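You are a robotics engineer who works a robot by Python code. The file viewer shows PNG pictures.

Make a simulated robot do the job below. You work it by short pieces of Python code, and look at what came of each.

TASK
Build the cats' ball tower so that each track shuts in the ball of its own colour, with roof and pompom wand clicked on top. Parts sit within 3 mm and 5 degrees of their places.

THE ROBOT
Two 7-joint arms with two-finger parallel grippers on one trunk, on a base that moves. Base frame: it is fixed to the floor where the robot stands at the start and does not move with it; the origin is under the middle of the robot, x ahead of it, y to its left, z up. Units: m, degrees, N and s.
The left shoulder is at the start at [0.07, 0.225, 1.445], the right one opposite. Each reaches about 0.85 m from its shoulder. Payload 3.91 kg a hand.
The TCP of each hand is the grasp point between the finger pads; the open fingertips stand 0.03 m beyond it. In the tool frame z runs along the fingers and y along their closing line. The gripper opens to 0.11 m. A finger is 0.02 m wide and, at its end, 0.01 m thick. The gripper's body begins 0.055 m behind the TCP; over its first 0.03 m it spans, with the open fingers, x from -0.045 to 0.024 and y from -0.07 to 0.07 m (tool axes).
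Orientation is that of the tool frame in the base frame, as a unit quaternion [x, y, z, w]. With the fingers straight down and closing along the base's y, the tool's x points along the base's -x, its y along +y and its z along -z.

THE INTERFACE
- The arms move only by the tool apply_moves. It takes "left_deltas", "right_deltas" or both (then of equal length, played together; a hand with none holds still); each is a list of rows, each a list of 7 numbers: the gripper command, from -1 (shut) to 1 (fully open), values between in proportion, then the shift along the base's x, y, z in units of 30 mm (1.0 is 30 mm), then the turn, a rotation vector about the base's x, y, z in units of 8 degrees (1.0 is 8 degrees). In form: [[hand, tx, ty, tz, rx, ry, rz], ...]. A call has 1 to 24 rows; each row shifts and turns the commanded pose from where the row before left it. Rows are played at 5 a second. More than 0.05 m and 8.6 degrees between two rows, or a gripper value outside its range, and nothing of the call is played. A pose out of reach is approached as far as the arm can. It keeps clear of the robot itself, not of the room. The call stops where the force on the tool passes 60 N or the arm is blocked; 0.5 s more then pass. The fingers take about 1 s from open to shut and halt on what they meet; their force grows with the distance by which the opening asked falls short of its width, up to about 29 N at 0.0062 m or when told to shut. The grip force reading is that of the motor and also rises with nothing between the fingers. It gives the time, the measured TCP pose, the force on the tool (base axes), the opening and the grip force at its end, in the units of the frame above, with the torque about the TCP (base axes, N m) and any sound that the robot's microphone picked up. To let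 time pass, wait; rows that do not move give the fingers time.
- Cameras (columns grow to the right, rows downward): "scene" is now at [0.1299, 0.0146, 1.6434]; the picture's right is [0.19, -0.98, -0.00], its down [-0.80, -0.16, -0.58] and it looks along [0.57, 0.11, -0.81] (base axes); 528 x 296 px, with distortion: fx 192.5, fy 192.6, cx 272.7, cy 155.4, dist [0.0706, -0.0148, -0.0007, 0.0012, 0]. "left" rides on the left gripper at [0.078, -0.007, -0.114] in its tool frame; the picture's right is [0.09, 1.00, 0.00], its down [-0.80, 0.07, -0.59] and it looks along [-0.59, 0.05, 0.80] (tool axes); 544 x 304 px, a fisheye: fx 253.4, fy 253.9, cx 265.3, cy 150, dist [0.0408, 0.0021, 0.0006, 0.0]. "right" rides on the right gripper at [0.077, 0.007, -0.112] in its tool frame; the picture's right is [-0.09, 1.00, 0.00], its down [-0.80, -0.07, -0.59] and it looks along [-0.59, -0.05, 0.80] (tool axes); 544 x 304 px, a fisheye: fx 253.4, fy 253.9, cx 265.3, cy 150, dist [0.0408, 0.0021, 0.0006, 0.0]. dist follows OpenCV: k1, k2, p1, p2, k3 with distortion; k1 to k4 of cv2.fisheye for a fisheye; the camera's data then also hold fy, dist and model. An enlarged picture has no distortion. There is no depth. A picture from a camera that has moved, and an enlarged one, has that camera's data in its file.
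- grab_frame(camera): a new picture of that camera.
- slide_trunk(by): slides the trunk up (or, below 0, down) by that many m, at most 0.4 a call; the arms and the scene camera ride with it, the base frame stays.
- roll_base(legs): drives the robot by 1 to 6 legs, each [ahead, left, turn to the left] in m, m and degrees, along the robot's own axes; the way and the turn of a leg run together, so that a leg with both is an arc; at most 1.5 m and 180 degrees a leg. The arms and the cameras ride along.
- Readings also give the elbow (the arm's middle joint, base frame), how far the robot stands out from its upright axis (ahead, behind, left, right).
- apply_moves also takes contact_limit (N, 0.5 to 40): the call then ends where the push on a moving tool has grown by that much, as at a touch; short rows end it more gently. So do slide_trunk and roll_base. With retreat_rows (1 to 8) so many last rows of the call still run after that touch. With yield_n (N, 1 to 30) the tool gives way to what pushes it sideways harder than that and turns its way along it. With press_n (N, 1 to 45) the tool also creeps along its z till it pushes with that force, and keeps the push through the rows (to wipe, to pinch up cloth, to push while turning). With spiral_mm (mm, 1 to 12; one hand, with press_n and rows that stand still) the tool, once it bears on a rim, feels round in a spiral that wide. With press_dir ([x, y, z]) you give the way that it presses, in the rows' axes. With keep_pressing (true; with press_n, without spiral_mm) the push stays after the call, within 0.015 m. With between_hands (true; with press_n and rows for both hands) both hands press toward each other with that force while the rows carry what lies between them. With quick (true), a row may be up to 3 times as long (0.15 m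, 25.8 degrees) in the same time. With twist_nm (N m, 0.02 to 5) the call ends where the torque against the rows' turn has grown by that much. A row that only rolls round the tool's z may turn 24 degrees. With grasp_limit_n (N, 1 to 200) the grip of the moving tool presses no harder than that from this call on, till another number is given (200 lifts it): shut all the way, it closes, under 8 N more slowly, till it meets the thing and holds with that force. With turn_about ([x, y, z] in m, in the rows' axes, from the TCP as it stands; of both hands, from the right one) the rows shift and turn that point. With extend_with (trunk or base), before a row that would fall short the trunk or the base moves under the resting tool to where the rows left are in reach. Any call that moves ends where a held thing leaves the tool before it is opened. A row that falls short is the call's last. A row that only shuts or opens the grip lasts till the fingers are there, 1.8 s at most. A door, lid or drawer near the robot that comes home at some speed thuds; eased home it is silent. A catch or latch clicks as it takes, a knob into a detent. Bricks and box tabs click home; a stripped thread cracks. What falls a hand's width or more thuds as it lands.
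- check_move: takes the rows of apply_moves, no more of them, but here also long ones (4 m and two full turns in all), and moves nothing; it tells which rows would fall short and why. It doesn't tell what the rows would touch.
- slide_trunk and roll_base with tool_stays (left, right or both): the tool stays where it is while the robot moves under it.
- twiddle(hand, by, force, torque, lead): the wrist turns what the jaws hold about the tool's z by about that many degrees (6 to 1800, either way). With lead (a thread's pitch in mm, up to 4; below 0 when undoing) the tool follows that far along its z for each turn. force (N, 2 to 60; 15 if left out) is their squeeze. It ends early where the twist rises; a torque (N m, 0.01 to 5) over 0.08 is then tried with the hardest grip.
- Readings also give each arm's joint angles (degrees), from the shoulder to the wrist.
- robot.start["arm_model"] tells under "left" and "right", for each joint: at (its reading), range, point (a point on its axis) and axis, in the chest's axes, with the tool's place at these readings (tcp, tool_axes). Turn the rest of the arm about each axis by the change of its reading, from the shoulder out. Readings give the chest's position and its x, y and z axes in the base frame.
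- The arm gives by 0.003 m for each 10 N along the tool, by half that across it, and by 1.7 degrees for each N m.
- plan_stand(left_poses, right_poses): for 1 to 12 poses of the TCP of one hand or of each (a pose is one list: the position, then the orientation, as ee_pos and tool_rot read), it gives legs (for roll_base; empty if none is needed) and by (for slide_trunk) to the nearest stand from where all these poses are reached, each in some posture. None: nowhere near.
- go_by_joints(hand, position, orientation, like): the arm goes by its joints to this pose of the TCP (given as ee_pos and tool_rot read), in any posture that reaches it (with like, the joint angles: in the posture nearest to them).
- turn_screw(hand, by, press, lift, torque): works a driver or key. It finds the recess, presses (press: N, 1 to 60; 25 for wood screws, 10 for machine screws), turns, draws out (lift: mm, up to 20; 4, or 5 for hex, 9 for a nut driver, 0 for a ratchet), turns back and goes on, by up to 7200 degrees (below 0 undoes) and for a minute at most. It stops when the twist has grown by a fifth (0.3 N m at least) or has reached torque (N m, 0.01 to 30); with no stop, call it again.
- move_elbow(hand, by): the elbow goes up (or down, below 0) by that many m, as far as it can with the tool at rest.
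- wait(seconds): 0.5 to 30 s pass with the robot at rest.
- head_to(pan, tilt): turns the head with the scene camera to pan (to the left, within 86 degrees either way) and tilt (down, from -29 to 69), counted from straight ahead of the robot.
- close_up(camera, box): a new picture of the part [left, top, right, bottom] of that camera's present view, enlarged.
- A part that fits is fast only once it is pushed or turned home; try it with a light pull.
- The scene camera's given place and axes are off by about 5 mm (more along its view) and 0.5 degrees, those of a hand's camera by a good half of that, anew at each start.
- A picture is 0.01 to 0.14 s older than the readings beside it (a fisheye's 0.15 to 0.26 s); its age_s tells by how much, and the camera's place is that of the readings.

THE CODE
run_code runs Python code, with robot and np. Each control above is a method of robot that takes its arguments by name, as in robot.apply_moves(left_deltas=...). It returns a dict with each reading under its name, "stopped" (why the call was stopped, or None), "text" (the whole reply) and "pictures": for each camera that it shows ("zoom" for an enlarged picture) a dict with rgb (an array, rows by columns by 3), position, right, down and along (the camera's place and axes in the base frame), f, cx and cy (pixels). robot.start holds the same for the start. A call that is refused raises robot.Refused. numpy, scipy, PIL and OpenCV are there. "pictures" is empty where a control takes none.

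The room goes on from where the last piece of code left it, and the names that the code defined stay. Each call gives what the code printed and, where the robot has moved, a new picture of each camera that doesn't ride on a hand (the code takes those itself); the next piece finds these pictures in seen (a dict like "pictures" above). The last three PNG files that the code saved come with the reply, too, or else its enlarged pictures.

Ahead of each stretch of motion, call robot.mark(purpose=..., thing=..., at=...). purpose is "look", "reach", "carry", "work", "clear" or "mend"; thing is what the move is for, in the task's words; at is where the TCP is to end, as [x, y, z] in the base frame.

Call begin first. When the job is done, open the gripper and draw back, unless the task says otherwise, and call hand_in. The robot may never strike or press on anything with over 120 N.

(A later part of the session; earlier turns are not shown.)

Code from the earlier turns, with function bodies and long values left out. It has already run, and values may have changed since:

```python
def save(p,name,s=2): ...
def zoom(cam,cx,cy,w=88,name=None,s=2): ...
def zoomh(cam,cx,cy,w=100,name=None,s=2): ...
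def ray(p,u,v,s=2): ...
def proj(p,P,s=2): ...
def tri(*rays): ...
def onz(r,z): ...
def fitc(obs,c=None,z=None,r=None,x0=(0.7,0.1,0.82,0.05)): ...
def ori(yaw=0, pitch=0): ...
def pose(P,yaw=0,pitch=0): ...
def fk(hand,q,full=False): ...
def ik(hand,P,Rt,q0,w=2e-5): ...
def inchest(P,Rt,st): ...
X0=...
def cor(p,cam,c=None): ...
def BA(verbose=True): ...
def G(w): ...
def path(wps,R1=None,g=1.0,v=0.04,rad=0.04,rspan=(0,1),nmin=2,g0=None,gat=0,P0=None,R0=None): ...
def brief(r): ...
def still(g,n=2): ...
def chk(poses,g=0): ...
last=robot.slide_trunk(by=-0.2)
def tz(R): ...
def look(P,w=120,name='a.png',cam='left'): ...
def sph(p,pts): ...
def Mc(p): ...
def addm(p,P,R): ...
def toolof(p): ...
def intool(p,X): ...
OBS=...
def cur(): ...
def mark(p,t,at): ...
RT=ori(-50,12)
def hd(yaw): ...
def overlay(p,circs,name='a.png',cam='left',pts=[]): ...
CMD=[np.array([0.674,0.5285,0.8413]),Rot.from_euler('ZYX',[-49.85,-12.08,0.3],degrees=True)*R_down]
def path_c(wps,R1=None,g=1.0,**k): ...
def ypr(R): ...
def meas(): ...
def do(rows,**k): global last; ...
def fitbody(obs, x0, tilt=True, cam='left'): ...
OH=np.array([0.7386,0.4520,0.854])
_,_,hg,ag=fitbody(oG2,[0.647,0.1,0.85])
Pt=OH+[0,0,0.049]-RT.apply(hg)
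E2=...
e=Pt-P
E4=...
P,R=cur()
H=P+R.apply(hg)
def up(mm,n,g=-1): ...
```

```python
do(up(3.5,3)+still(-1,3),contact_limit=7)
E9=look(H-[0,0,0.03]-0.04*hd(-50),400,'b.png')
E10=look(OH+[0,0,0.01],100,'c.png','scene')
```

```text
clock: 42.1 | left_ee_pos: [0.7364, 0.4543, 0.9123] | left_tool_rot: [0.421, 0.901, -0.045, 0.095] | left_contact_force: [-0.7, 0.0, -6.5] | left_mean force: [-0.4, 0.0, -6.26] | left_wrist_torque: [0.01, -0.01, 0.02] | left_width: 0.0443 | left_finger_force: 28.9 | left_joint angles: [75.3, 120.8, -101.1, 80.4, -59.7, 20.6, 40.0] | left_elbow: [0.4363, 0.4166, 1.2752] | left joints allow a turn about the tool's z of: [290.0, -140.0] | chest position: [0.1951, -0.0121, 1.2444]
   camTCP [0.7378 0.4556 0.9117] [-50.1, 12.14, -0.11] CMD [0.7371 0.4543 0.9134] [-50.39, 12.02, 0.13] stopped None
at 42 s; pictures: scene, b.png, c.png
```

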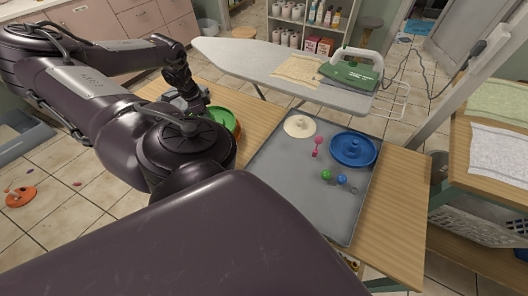

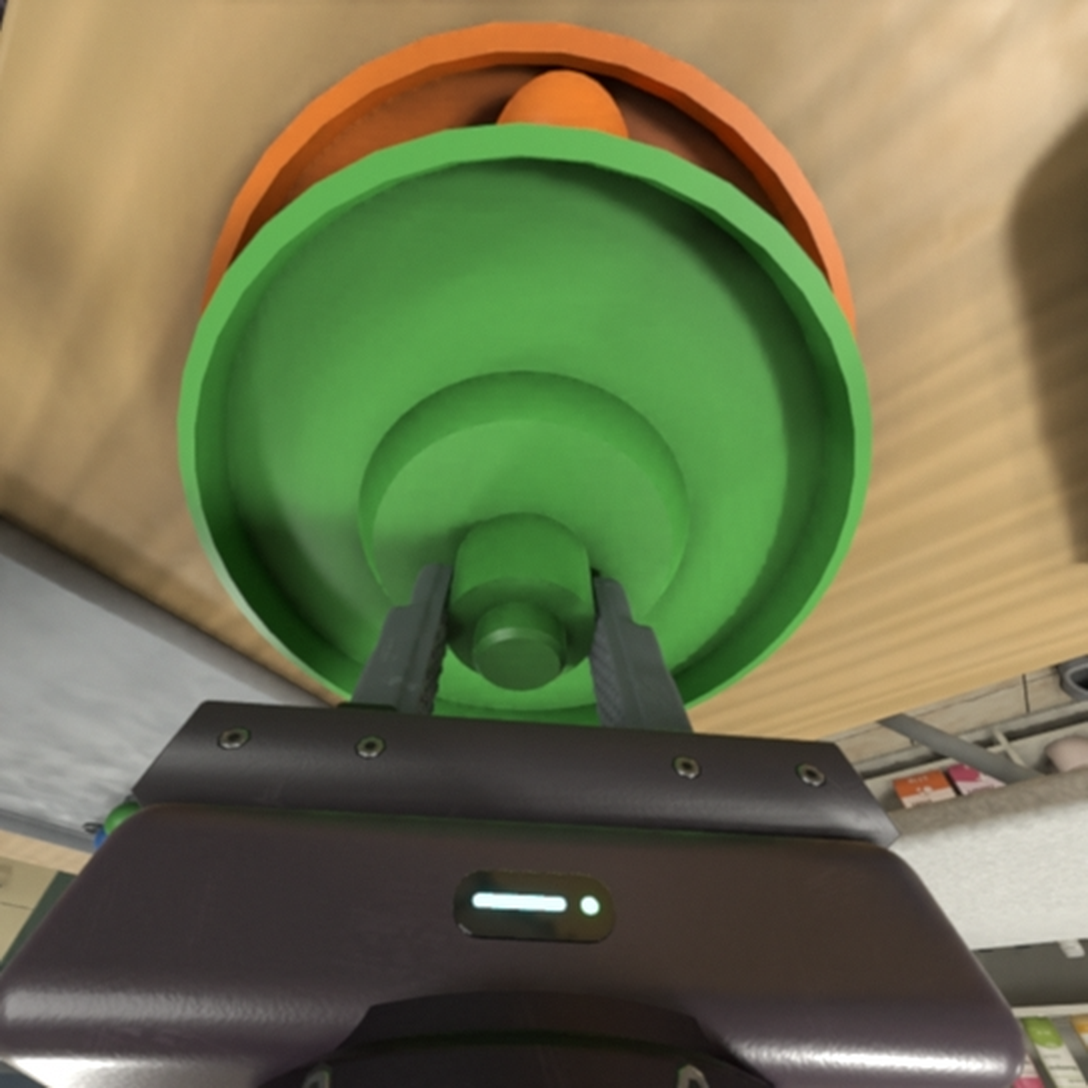

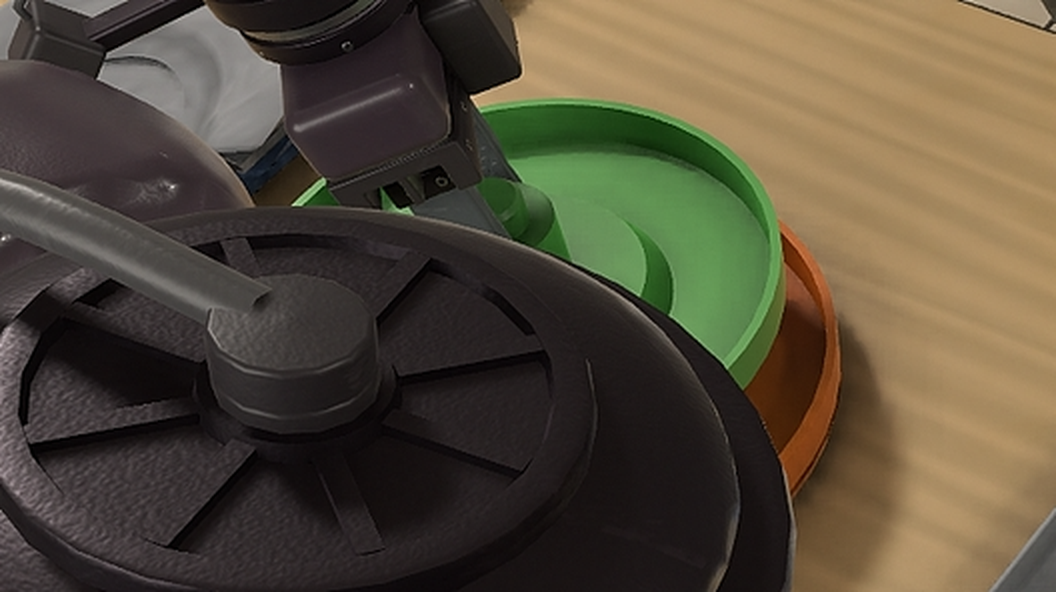

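```python
mark('work','green track',CMD[0]-[0,0,0.0055])
do(up(-5.5,3))
Rgb=ori(-103,12)
Pb=X0['gball']-0.018*tz(Rgb)-[0,0,0.001];Ph=Pb-0.045*tz(Rgb)
mark('clear','green track',CMD[0]+[0,0,0.06])
do(still(G(0.062),1))
mark('reach','green ball',Pb)
rows=path_c([CMD[0]+[0,0,0.07],[0.705,0.0,0.965],Ph],Rgb,G(0.062),v=0.045,rad=0.03,rspan=(0.2,0.8))+still(G(0.062),1)
t=robot.check_move(left_deltas=rows)['text'];print(len(rows),t)
if 'every row' in t:
    do(rows)
    F1=look(X0['gball'],220,'a.png')
    F2=look([0.76,-0.02,0.87],120,'c.png','scene')
    print(proj(cor(F1,'left'),np.array([X0['gball'],X0['bball']])))
```

```text
clock: 43.0 | left_ee_pos: [0.737, 0.4554, 0.909] | left_tool_rot: [0.421, 0.901, -0.044, 0.095] | left_contact_force: [-1.7, 1.2, 4.6] | left_wrist_torque: [-0.08, -0.16, -0.08] | left_width: 0.0443 | left_finger_force: 29.3 | left_joint angles: [75.5, 120.4, -101.9, 79.8, -59.0, 20.7, 39.9] | left_elbow: [0.4381, 0.4212, 1.2767] | left joints allow a turn about the tool's z of: [290.0, -140.0] | chest position: [0.1942, -0.0132, 1.245]
   camTCP [0.7369 0.4562 0.9086] [-50.11, 12.07, 0.04] CMD [0.7371 0.4543 0.9079] [-50.39, 12.02, 0.13] stopped None
clock: 44.6 | left_ee_pos: [0.7372, 0.4552, 0.909] | left_tool_rot: [0.421, 0.901, -0.044, 0.094] | left_contact_force: [-0.2, -0.3, 0.6] | left_mean force: [-0.58, -0.08, 0.01] | left_wrist_torque: [-0.03, -0.01, -0.01] | left_width: 0.0623 | left_finger_force: 0.1 | left_joint angles: [75.4, 120.5, -101.7, 80.0, -59.2, 20.7, 40.0] | left_elbow: [0.4368, 0.4207, 1.2735] | left joints allow a turn about the tool's z of: [290.0, -140.0] | chest position: [0.1948, -0.0129, 1.2446]
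   camTCP [0.7371 0.456  0.9086] [-50.09, 12.02, -0.03] CMD [0.7371 0.4543 0.9079] [-50.39, 12.02, 0.13] stopped None
17 every row is in reach
clock: 48.2 | left_ee_pos: [0.7167, -0.0371, 0.8835] | left_tool_rot: [0.777, 0.622, -0.081, 0.063] | left_contact_force: [0.2, 0.2, -0.8] | left_wrist_torque: [-0.01, 0.01, 0.02] | left_width: 0.0623 | left_finger_force: 0.1 | left_joint angles: [66.1, 70.9, -81.3, 107.3, -68.6, -5.2, 57.3] | left_elbow: [0.6351, 0.2823, 1.2001] | left joints allow a turn about the tool's z of: [230.0, -110.0] | chest position: [0.1944, -0.015, 1.2457]
   camTCP [ 0.7164 -0.0361  0.883 ] [-102.78, 11.82, -0.21] CMD [ 0.7179 -0.0392  0.8828] [-103.0, 12.0, 0.0] stopped None
[[541.27398045 571.56757371]
 [587.53169338 784.18118447]]
at 48 s; pictures: scene, a.png, c.png
```

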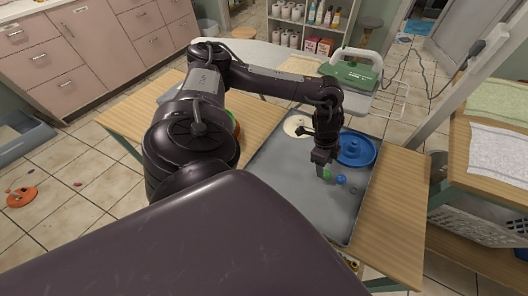

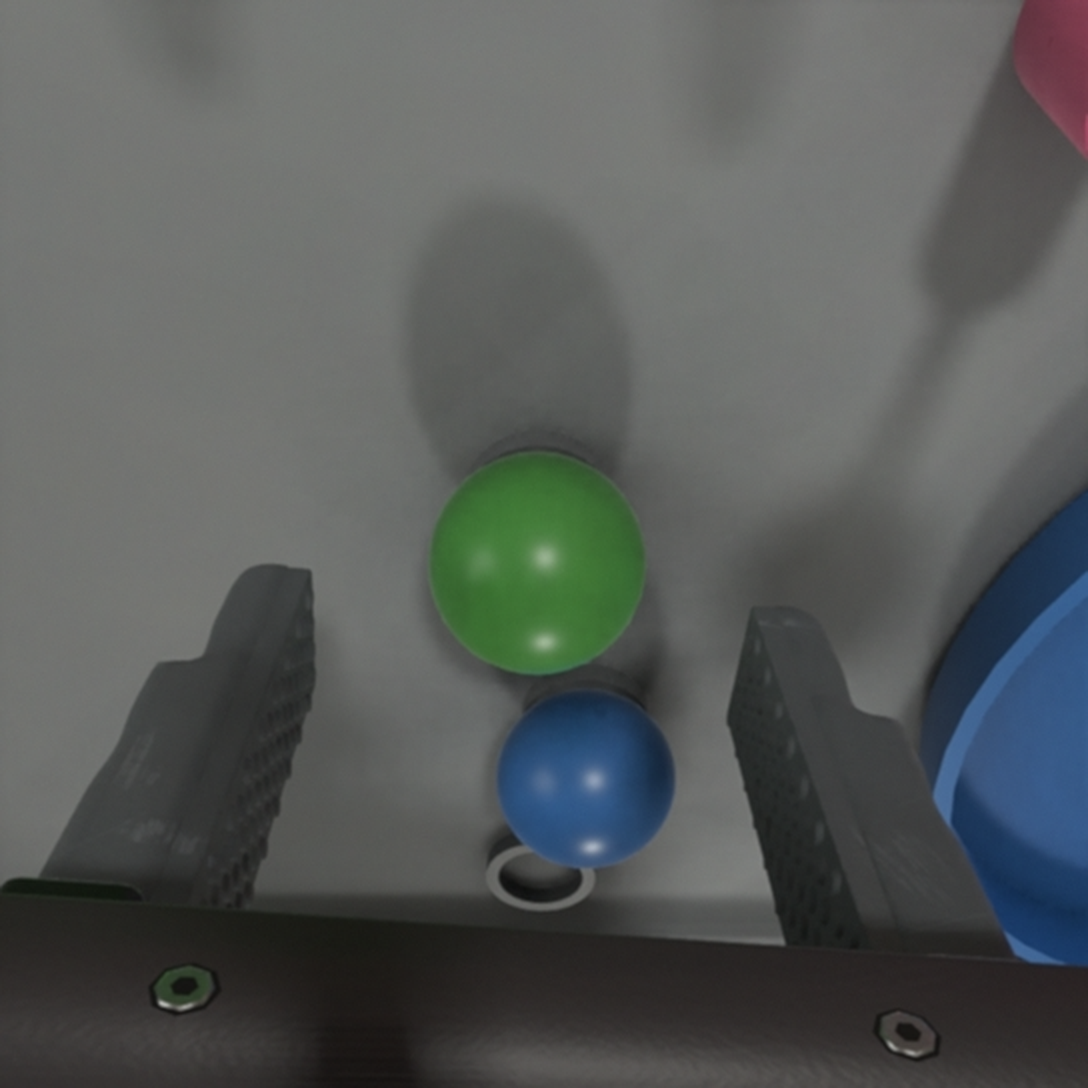

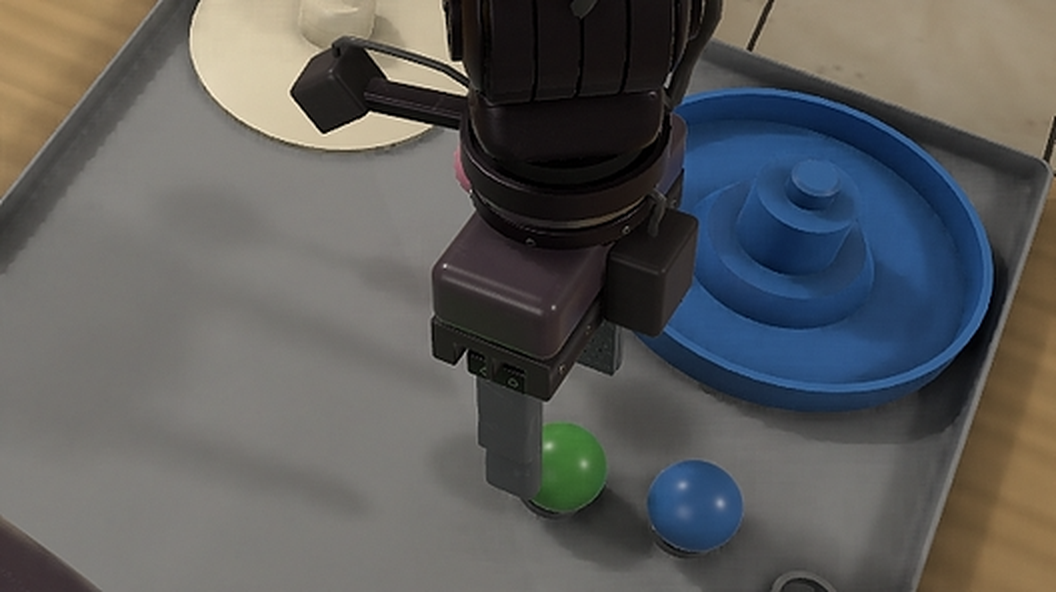

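```python
W1=look([0.7995,0.0129,0.83],150,'b.png')
uv,d=sph(F1,[(429,563),(646,562),(538,451),(537,675)]);o,dd=ray(cor(F1,'left'),*uv);Bg=o+d*dd;print('gball',Bg.round(4))
OBS.append(('gball','left',F1,*uv))
uv,d=sph(F1,[(498,779),(675,779),(586,691),(587,867)]);o,dd=ray(cor(F1,'left'),*uv);print('bball',(o+d*dd).round(4))
OBS.append(('bball','left',F1,*uv))
Pb=np.array([0.715,-0.0525,0.8205])-0.018*tz(Rgb)
mark('reach','green ball',Pb)
do(path_c([Pb],Rgb,G(0.056),v=0.016))
do(still(-1,1),grasp_limit_n=15)
F3=look(X0['gball'],220,'c.png')
if 0.034<last['left_width']<0.039:
    C=np.array([0.7386,0.454,0])
    Pt=C-0.079*hd(-50)+[0,0,0.8555+0.019]-RT.apply([0,0,0.018]);Ph=Pt+[0,0,0.03];print(Pt)
    rows=path_c([CMD[0]+[-0.005,0,0.12],[0.68,0.15,0.975],Pt+[0,-0.01,0.085],Ph],RT,-1,v=0.045,rspan=(0.25,0.85))+still(-1,1)
    t=robot.check_move(left_deltas=rows[:24])['text'];print(len(rows),t)
    if 'every row' in t:
        mark('carry','green ball',Pt)
        do(rows)
        F4=look(C+[-0.03,0.04,0.87],300,'a.png')
```

```text
gball [ 0.7143 -0.0519  0.8203]
bball [ 0.7168 -0.1116  0.8169]
clock: 49.5 | left_ee_pos: [0.7171, -0.0496, 0.8385] | left_tool_rot: [0.777, 0.622, -0.081, 0.063] | left_contact_force: [0.8, -0.9, -0.1] | left_wrist_torque: [0.03, 0.03, -0.03] | left_width: 0.0565 | left_finger_force: 0.1 | left_joint angles: [65.7, 66.7, -87.7, 102.5, -62.0, -7.0, 55.7] | left_elbow: [0.6428, 0.2653, 1.1866] | left joints allow a turn about the tool's z of: [230.0, -120.0] | chest position: [0.1947, -0.0162, 1.2455]
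   camTCP [ 0.7159 -0.049   0.8382] [-102.8, 11.8, -0.2] CMD [ 0.7158 -0.0489  0.8381] [-103.0, 12.0, 0.0] stopped None
clock: 51.0 | left_ee_pos: [0.7162, -0.0494, 0.8392] | left_tool_rot: [0.777, 0.621, -0.083, 0.065] | left_contact_force: [-0.1, 0.2, -0.6] | left_mean force: [0.04, -0.01, 0.11] | left_wrist_torque: [-0.01, 0.0, 0.0] | left_width: 0.0365 | left_finger_force: 14.2 | left_joint angles: [65.5, 67.0, -87.5, 102.6, -61.8, -6.7, 55.5] | left_elbow: [0.6414, 0.265, 1.1874] | left joints allow a turn about the tool's z of: [230.0, -120.0] | chest position: [0.1947, -0.0161, 1.2455]
   camTCP [ 0.7163 -0.0469  0.8396] [-102.71, 12.17, -0.19] CMD [ 0.7158 -0.0489  0.8381] [-103.0, 12.0, 0.0] stopped None
[0.6854142  0.51738436 0.89210666]
19 every row is in reach
clock: 55.1 | left_ee_pos: [0.687, 0.5212, 0.9203] | left_tool_rot: [0.421, 0.901, -0.043, 0.094] | left_contact_force: [0.2, 0.4, -1.0] | left_wrist_torque: [0.0, -0.01, -0.02] | left_width: 0.0365 | left_finger_force: 14.1 | left_joint angles: [73.2, 125.5, -103.7, 74.0, -59.4, 27.1, 30.2] | left_elbow: [0.4128, 0.4211, 1.2836] | left joints allow a turn about the tool's z of: [280.0, -150.0] | chest position: [0.1946, -0.0136, 1.2436]
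   camTCP [0.6871 0.523  0.921 ] [-49.98, 11.88, 0.01] CMD [0.6854 0.5174 0.9221] [-50.0, 12.0, 0.0] stopped None
at 55 s; pictures: scene, b.png, c.png, a.png
```

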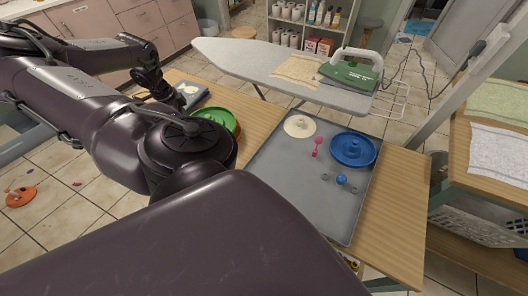

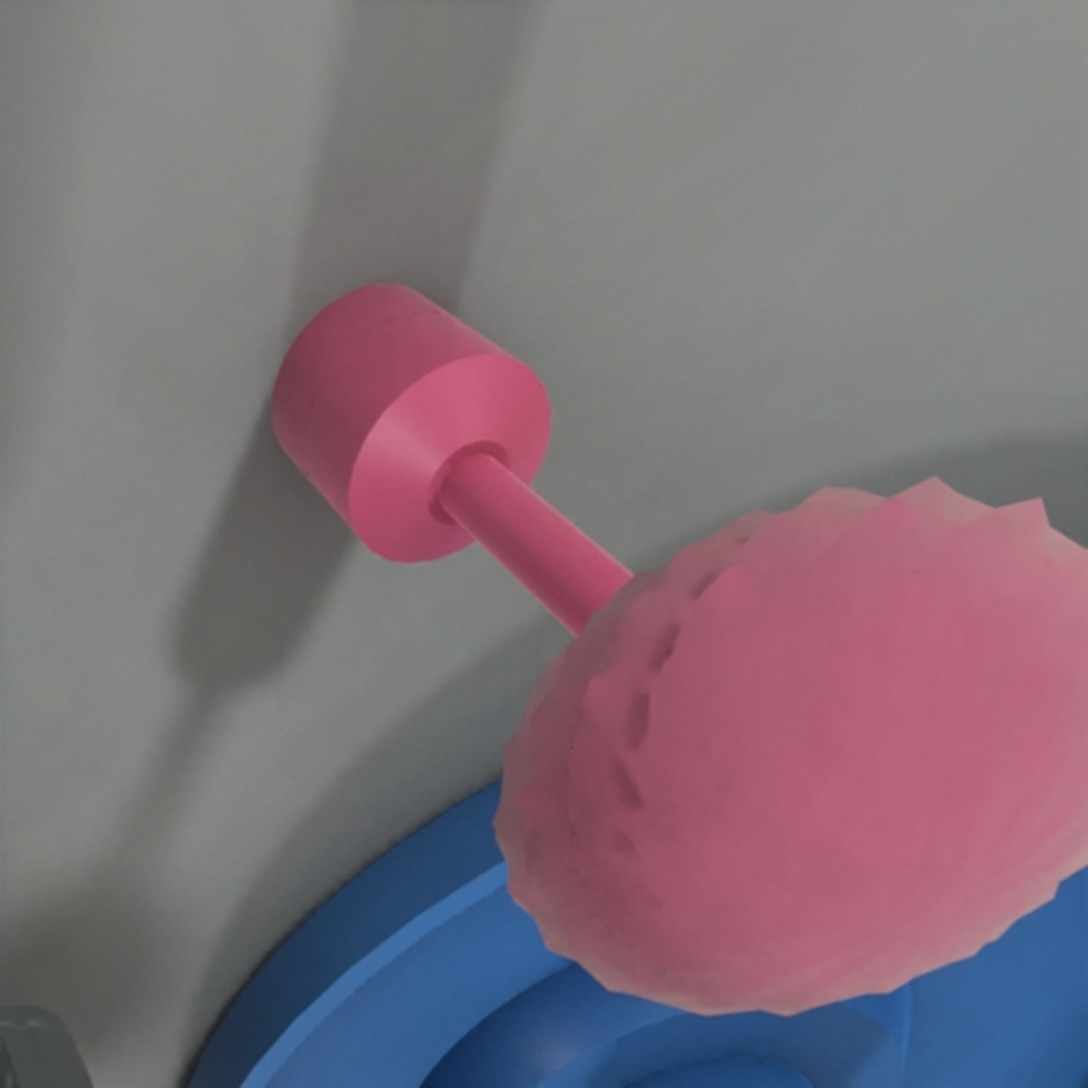

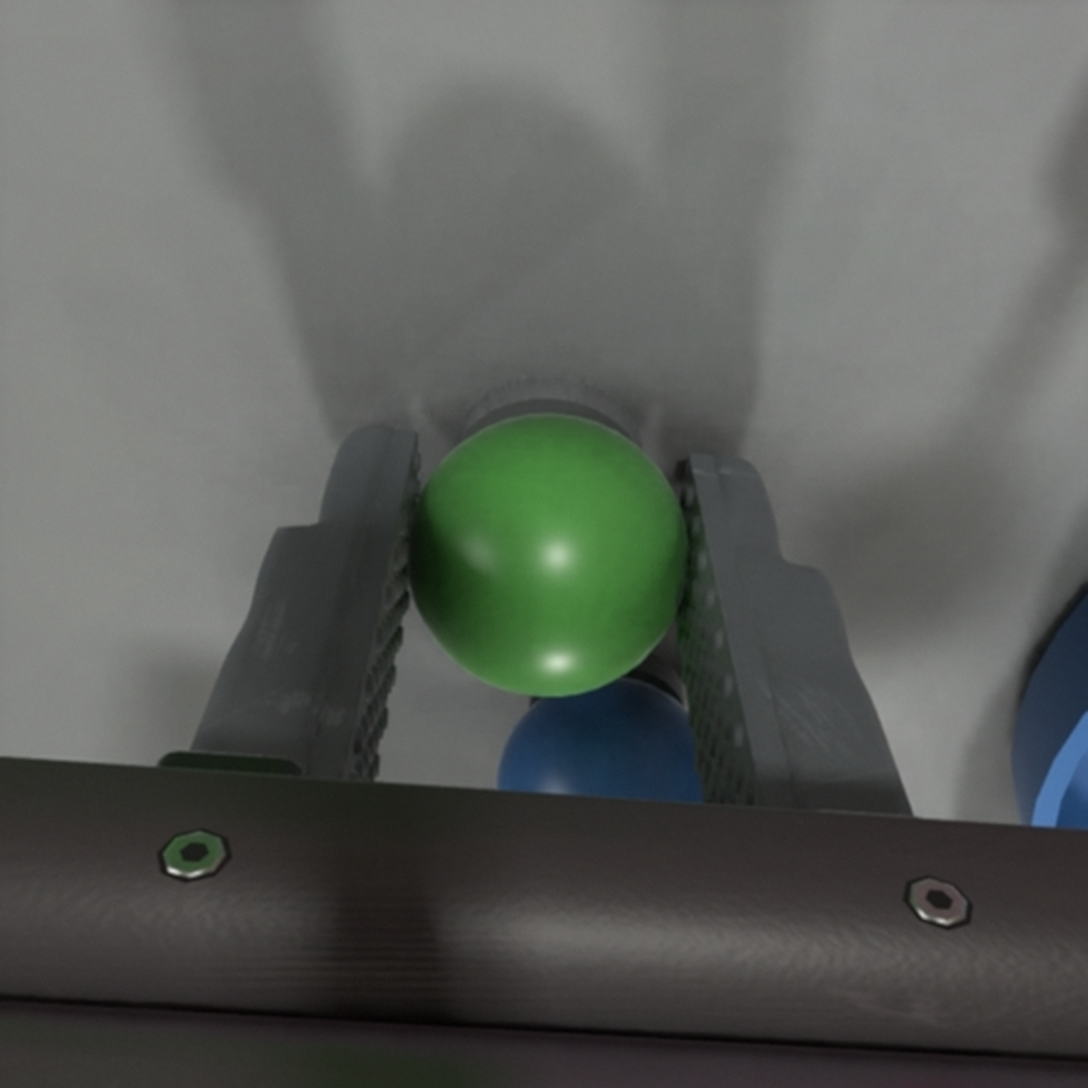

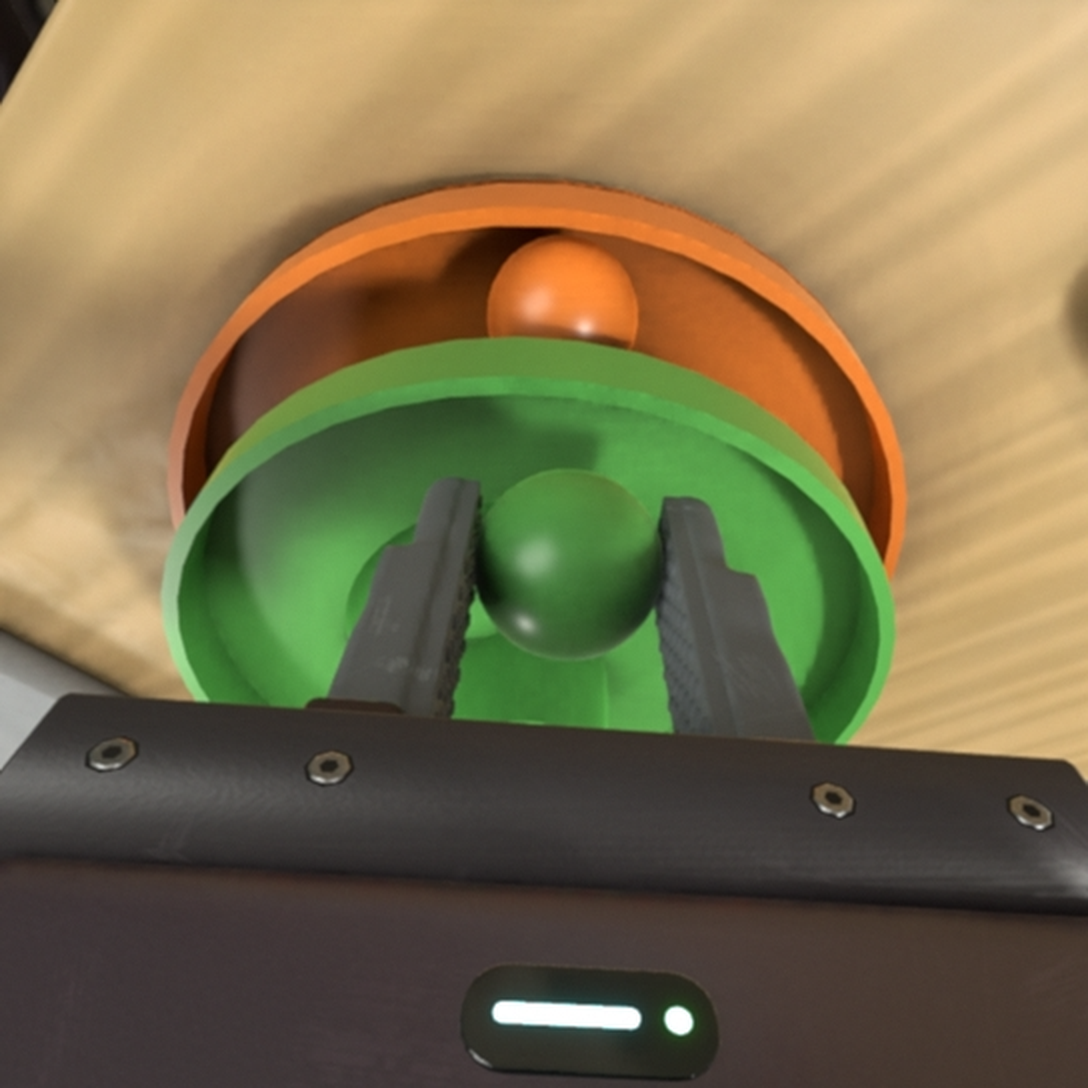

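```python
print('green rim',fitc([(cor(F4,'left'),[(163,600),(895,630),(510,375),(300,420),(740,430),(195,700),(850,738)])],r=0.105,x0=(0.738,0.452,0.874,0.105)))
CMD[0]=CMD[0]+[0.0005,0.002,-0.0005]
mark('carry','green ball',Pt)
do(path_c([Pt+[0,0,0.006]],RT,-1,v=0.012)+up(-8,4),contact_limit=2.5)
if abs(meas()[0][2]-Pt[2])<0.004:
    Pv=C+[0,0,0.958]-0.002*hd(-50)
    mark('clear','green ball',Pv)
    do(still(G(0.048),1))
    do(path_c([CMD[0]+[0,0,0.07],Pv],RT,G(0.07),g0=G(0.048),gat=0.25,v=0.03,rad=0.03)+still(G(0.07),1))
    G4=look(C+[0,0,0.893],130,'a.png')
    G5=look(C+[-0.02,0.025,0.868],350,'c.png')
```

```text
green rim (array([0.7382, 0.4537]), np.float64(0.8748), 0.105, 0.0005)
clock: 57.6 | left_ee_pos: [0.6862, 0.5158, 0.892] | left_tool_rot: [0.419, 0.902, -0.042, 0.094] | left_contact_force: [-0.4, 0.0, -0.3] | left_wrist_torque: [0.0, 0.03, 0.01] | left_width: 0.0365 | left_finger_force: 13.5 | left_joint angles: [77.7, 124.4, -109.4, 73.4, -56.8, 25.2, 30.5] | left_elbow: [0.4125, 0.422, 1.2732] | left joints allow a turn about the tool's z of: [280.0, -160.0] | chest position: [0.1945, -0.0137, 1.2436] | stopped in row 6 (left hand): the force on the tool changed by as much as was asked; the commanded pose now lies on the row's line, as far along as the tool got
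   camTCP [0.6853 0.5176 0.8911] [-50.03, 11.84, 0.0] CMD [0.6858 0.5167 0.8916] [-50.03, 11.84, 0.0] stopped stopped in row 6 (left hand): the force on the tool changed by as much as was asked; the commanded pose now lies on the row's line, as far along as the tool got
clock: 58.3 | left_ee_pos: [0.6855, 0.5169, 0.8926] | left_tool_rot: [0.42, 0.902, -0.043, 0.092] | left_contact_force: [0.2, 0.7, -0.4] | left_mean force: [-0.01, -0.11, 0.14] | left_wrist_torque: [-0.01, -0.02, 0.03] | left_width: 0.0475 | left_finger_force: 0.1 | left_joint angles: [77.6, 124.3, -109.5, 73.2, -56.8, 25.3, 30.4] | left_elbow: [0.4167, 0.421, 1.2703] | left joints allow a turn about the tool's z of: [280.0, -160.0] | chest position: [0.1945, -0.0136, 1.2437]
   camTCP [0.686  0.5172 0.8914] [-50.04, 11.85, -0.07] CMD [0.6858 0.5167 0.8916] [-50.03, 11.84, 0.0] stopped None
clock: 60.1 | left_ee_pos: [0.7373, 0.453, 0.9599] | left_tool_rot: [0.42, 0.902, -0.043, 0.092] | left_contact_force: [0.1, -0.2, -0.1] | left_wrist_torque: [0.0, -0.03, -0.02] | left_width: 0.0696 | left_finger_force: 0.1 | left_joint angles: [70.9, 123.1, -91.5, 82.2, -66.0, 21.8, 40.0] | left_elbow: [0.4258, 0.4202, 1.2915] | left joints allow a turn about the tool's z of: [300.0, -140.0] | chest position: [0.1949, -0.0139, 1.2437]
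   camTCP [0.7375 0.455  0.9584] [-49.97, 11.75, -0.04] CMD [0.7373 0.4555 0.958 ] [-50.0, 12.0, 0.0] stopped None
at 60 s; pictures: scene, a.png, c.png
```

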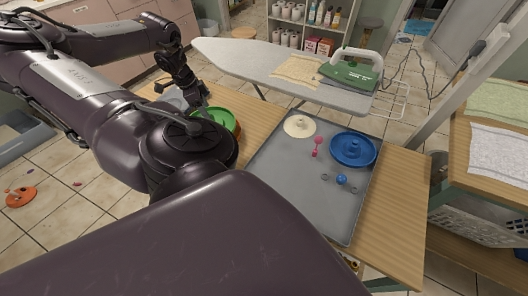

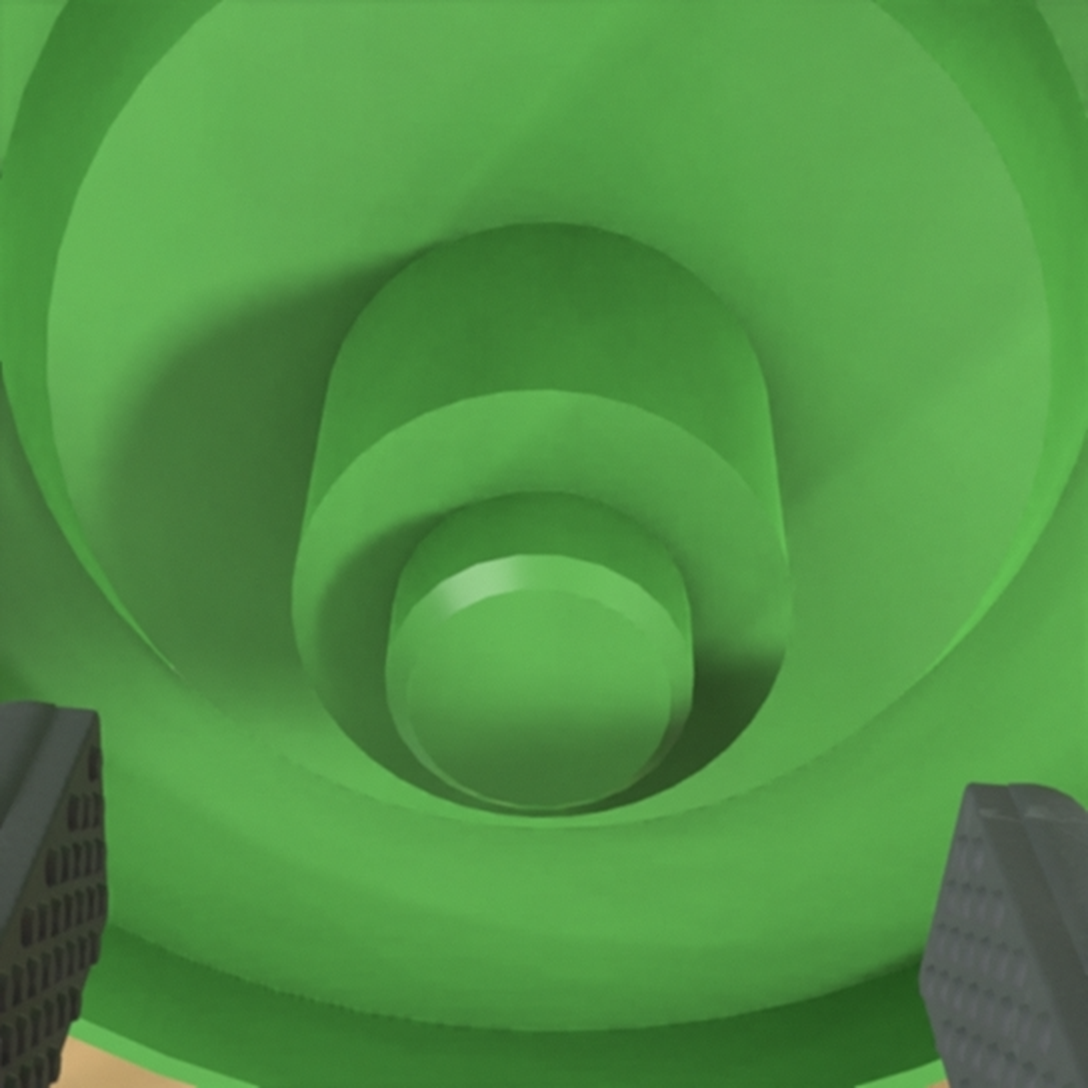

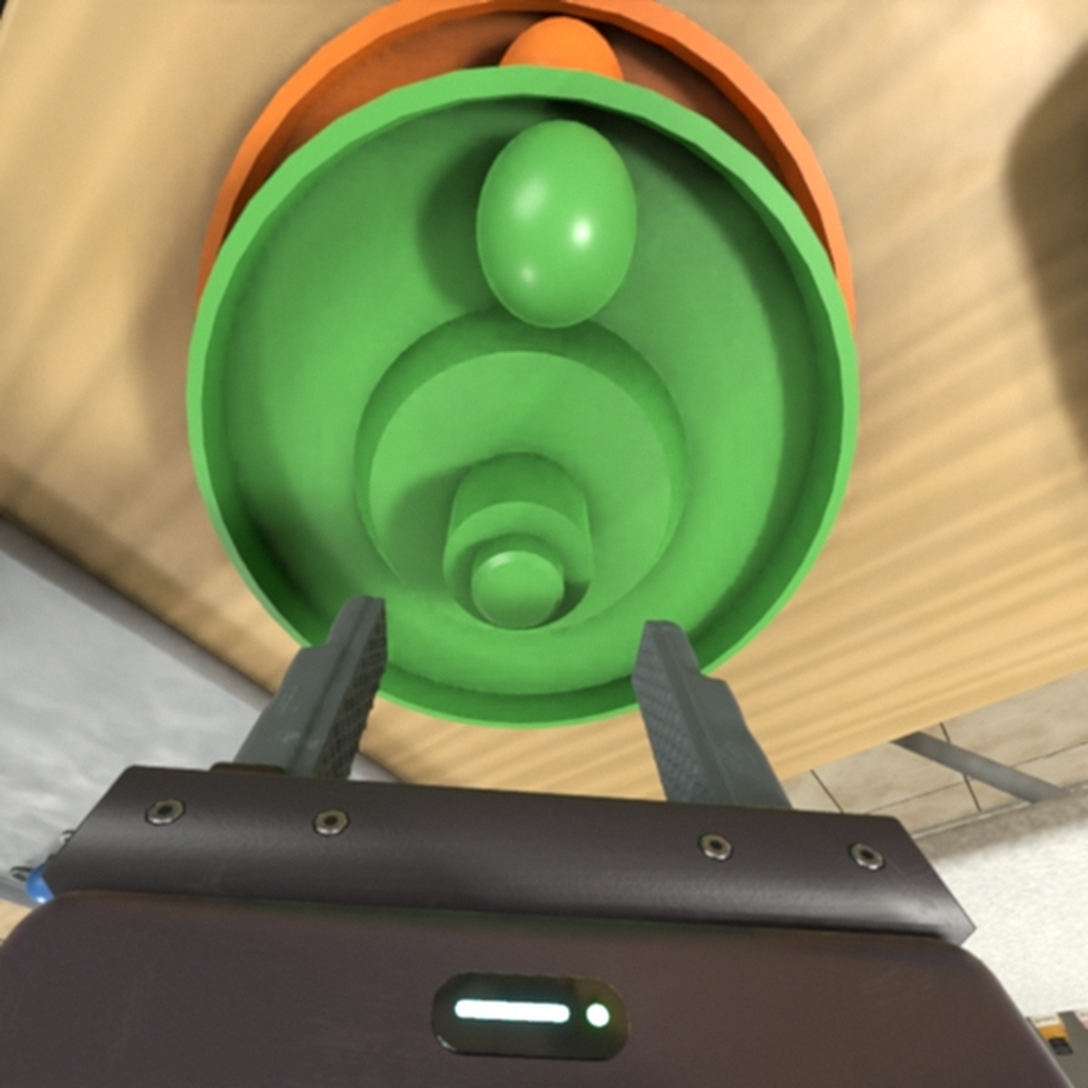

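```python
oG3=[(G5,-0.028,0.105,[(186,395),(860,398),(530,66),(528,728),(296,150),(752,152),(285,628),(775,625)]),(G4,0.0125,None,[(407,697),(671,697),(540,589),(540,805)]),(G4,0,0.023,[(292,605),(792,605),(545,389),(380,439),(700,437),(730,746),(360,752)]),(G4,-0.03,0.023,[(545,222),(380,290),(720,295)]),(G4,-0.03,None,[(47,360),(1051,360),(550,827)])]
for t in (True,False): fitbody(oG3,[0.738,0.453,0.902],t)
RB=ori(-80,12)
Pg=np.array([0.8822,-0.1191,0.854])-0.0037*hd(-80)
chk([([0.88,-0.05,0.985],RB),(Pg+[0,0,0.05],RB),(Pg,RB),(Pg+[0,0,0.145],RB),([0.738,0.455,1.0],RT),([0.738,0.455,0.95],RT)])
```

```text
h -0.028 r 0.105 [-0.  -0.6 -1.2  0.9 -0.7 -0.8  0.1  2.4]
    h 0.0125 r 0.0115 [-0.1  0.1  0.2 -0.3]
    h 0 r 0.0229 [-0.2 -0.1 -0.3 -0.4 -0.1 -0.   0.4]
    h -0.03 r 0.0232 [0.2 0.1 0.2]
    h -0.03 r 0.0501 [ 0.4 -0.  -0.4]
  pos [0.7392 0.4534 0.901 ] tilt [-0.07 -0.29] in tool [0.0094 0.0003 0.0567] [-0.207 -0.005 -0.978]
    h -0.028 r 0.105 [-0.2 -0.4 -1.2  0.5 -0.7 -0.7 -0.4  2.7]
    h 0.0125 r 0.0115 [ 0.   0.   0.1 -0.2]
    h 0 r 0.0229 [-0.2 -0.2 -0.3 -0.3 -0.2 -0.   0.4]
    h -0.03 r 0.0232 [0.2 0.1 0.2]
    h -0.03 r 0.05 [ 0.3  0.2 -0.5]
  pos [0.7392 0.4534 0.901 ] tilt [0. 0.] in tool [0.0094 0.0004 0.0567] [-0.204 -0.001 -0.979]
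every row is in reach
at 60 s; pictures: scene
```

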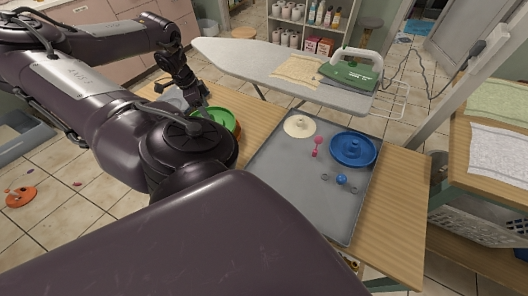

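```python
GH=np.array([0.7390,0.4531,0.9016])
mark('reach','blue track',Pg)
rows=path_c([[0.878,-0.085,0.985],Pg+[0,0,0.05]],RB,G(0.07),v=0.045)+still(G(0.07),1)
t=robot.check_move(left_deltas=rows)['text'];print(len(rows),t)
if 'every row' in t:
    do(rows)
    H1=look([0.8822,-0.1191,0.841],130,'a.png')
    H2=look(np.array([0.8822,-0.1191,0.82])-0.03*hd(-80),350,'b.png')
```

```text
18 every row is in reach
clock: 63.9 | left_ee_pos: [0.8799, -0.1183, 0.9071] | left_tool_rot: [0.638, 0.763, -0.068, 0.08] | left_contact_force: [0.2, -0.1, 0.7] | left_wrist_torque: [-0.01, -0.03, -0.01] | left_width: 0.0696 | left_finger_force: 0.1 | left_joint angles: [87.9, 45.3, -102.3, 64.1, -65.6, 9.4, 67.9] | left_elbow: [0.6818, 0.15, 1.2303] | left joints allow a turn about the tool's z of: [260.0, -110.0] | chest position: [0.1964, -0.0169, 1.2431]
   camTCP [ 0.8803 -0.1164  0.9052] [-79.89, 12.13, -0.15] CMD [ 0.8816 -0.1155  0.904 ] [-80.0, 12.0, 0.0] stopped None
at 64 s; pictures: scene, a.png, b.png
```

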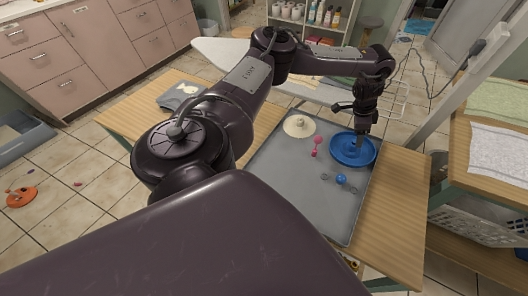

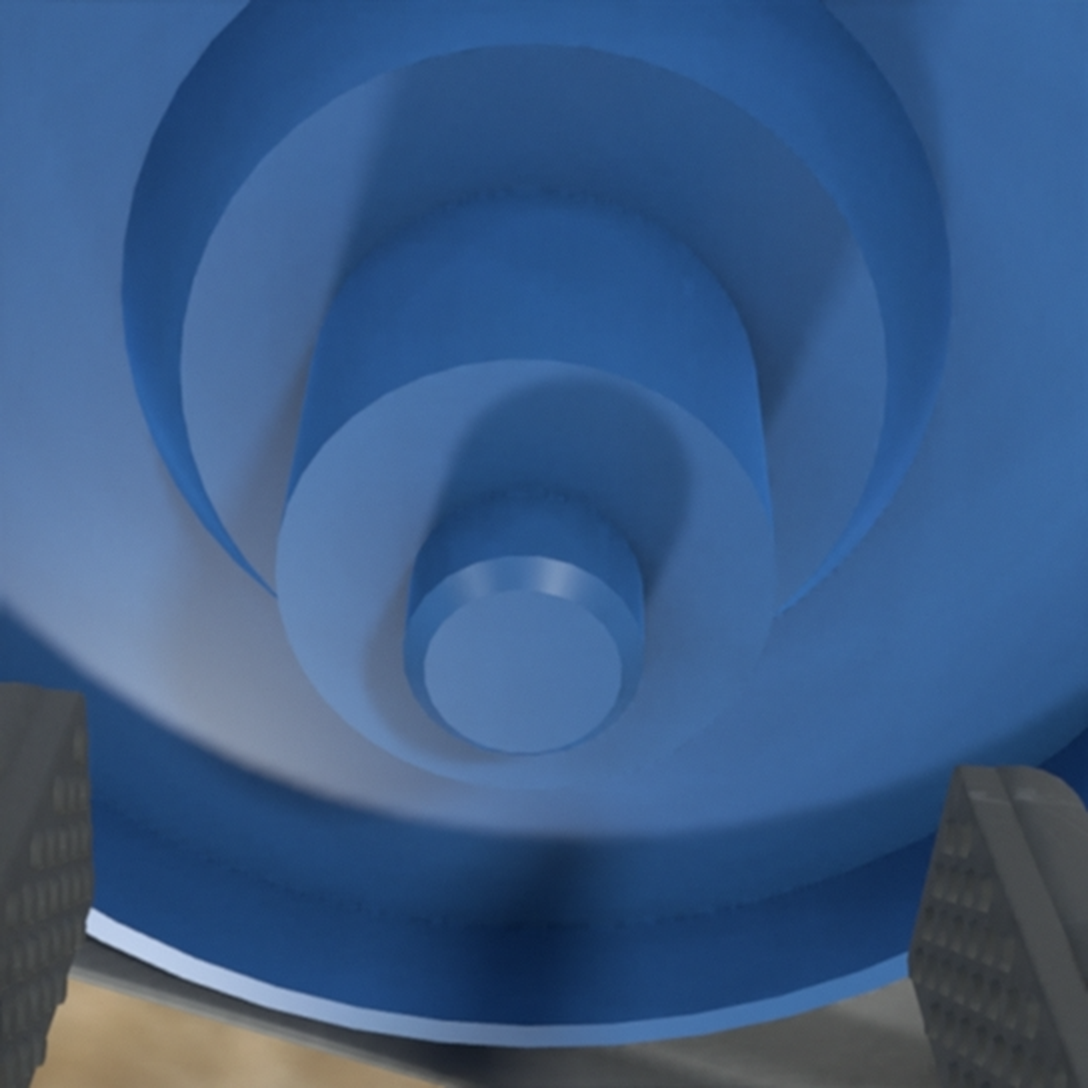

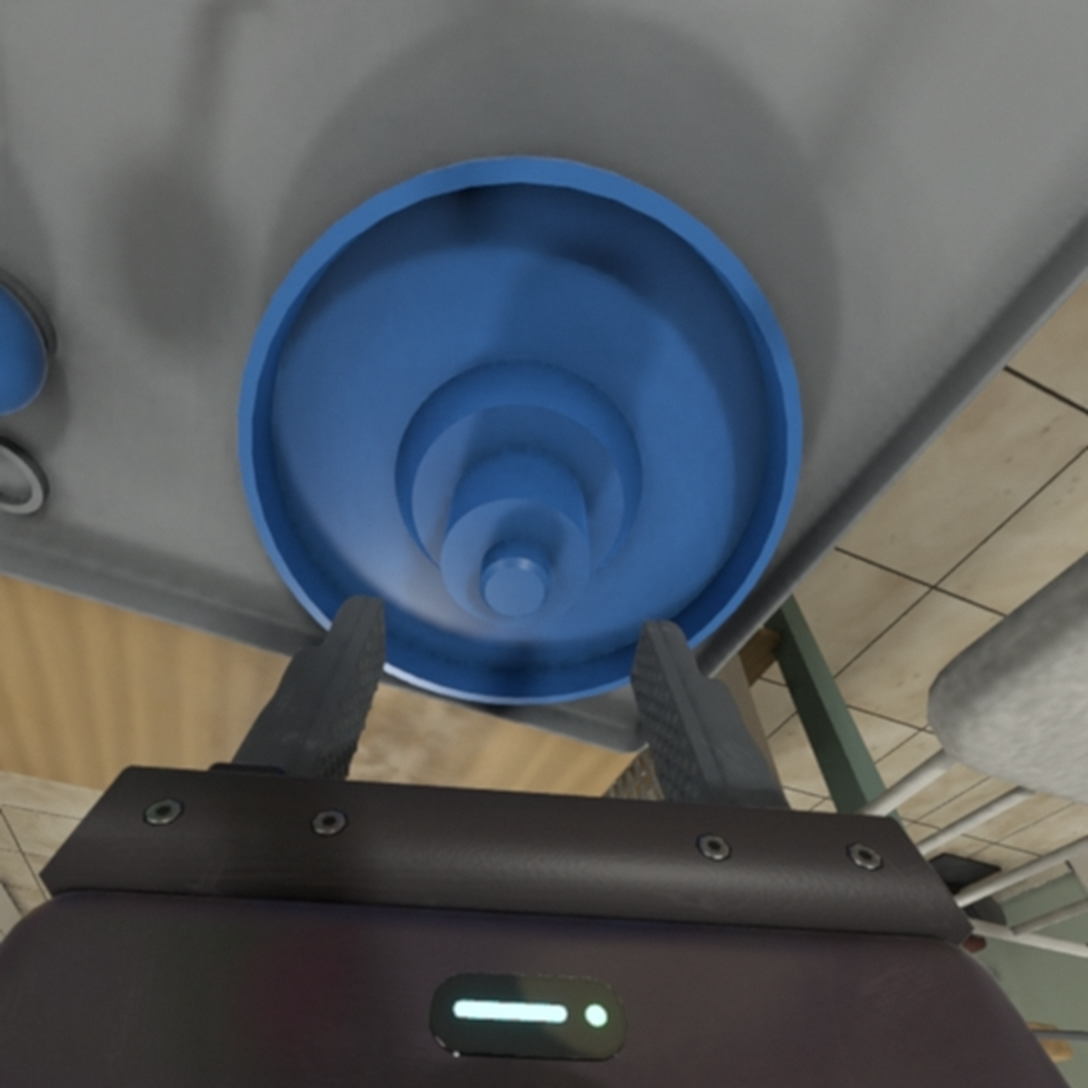

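```python
oB=[(H2,-0.028,0.09,[(238,428),(803,430),(522,156)]),(H1,-0.028,0.09,[(550,1048),(200,985),(850,995)]),(H1,0.0125,None,[(424,671),(622,671),(524,590),(523,753)]),(H1,0,0.023,[(276,575),(776,575),(530,359),(360,410),(690,410),(340,720)]),(H1,-0.03,None,[(180,380),(887,375),(535,44)])]
Hb,_,hb,_=fitbody(oB,[0.882,-0.119,0.85],False)
P,R=cur()
want=np.array([-0.0015,0,0.0065])
dl=Hb-RB.apply(want)-P;print('delta',dl.round(4))
if np.linalg.norm(dl[:2])<0.008:
    mark('reach','blue track',P+dl)
    do(path_c([CMD[0]+dl],RB,G(0.064),v=0.018))
    do(still(-1,1),grasp_limit_n=200)
    H3=look(Hb-[0,0,0.005],150,'a.png')
    H4=look(Hb-[0,0,0.03]-0.03*hd(-80),380,'b.png')
```

```text
h -0.028 r 0.089 [-1.  -0.8 -1.1]
    h -0.028 r 0.0903 [ 0.6  0.6 -0.3]
    h 0.0125 r 0.0086 [-0.1  0.1  0.5 -0.5]
    h 0 r 0.0228 [-0.4 -0.4 -0.2 -0.2  0.  -0.1]
    h -0.03 r 0.0356 [-0.2 -0.2  0.4]
  pos [ 0.8804 -0.1178  0.8486] tilt [0. 0.] in tool [0.0105 0.     0.0557] [-0.21  -0.003 -0.978]
delta [-0.0004  0.0013 -0.0506]
clock: 65.1 | left_ee_pos: [0.8807, -0.1162, 0.8553] | left_tool_rot: [0.638, 0.763, -0.069, 0.079] | left_contact_force: [-0.1, 0.1, 0.0] | left_wrist_torque: [0.0, -0.03, -0.01] | left_width: 0.0635 | left_finger_force: 0.0 | left_joint angles: [81.8, 43.0, -102.7, 59.4, -60.0, 9.1, 66.0] | left_elbow: [0.6797, 0.1372, 1.2088] | left joints allow a turn about the tool's z of: [260.0, -120.0] | chest position: [0.1965, -0.017, 1.2431]
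   camTCP [ 0.8812 -0.1145  0.8544] [-79.94, 12.13, -0.13] CMD [ 0.8812 -0.1141  0.8534] [-80.0, 12.0, 0.0] stopped None
clock: 66.6 | left_ee_pos: [0.8807, -0.1158, 0.8554] | left_tool_rot: [0.638, 0.763, -0.068, 0.079] | left_contact_force: [0.6, -0.2, 0.5] | left_mean force: [0.01, 0.07, 0.61] | left_wrist_torque: [-0.15, 0.09, 0.01] | left_width: 0.0452 | left_finger_force: 29.0 | left_joint angles: [81.8, 42.9, -102.6, 59.3, -60.1, 9.1, 66.0] | left_elbow: [0.6792, 0.1394, 1.2064] | left joints allow a turn about the tool's z of: [260.0, -120.0] | chest position: [0.1961, -0.0169, 1.2431]
   camTCP [ 0.8813 -0.114   0.8545] [-79.88, 12.1, -0.15] CMD [ 0.8812 -0.1141  0.8534] [-80.0, 12.0, 0.0] stopped None
at 67 s; pictures: scene, a.png, b.png
```

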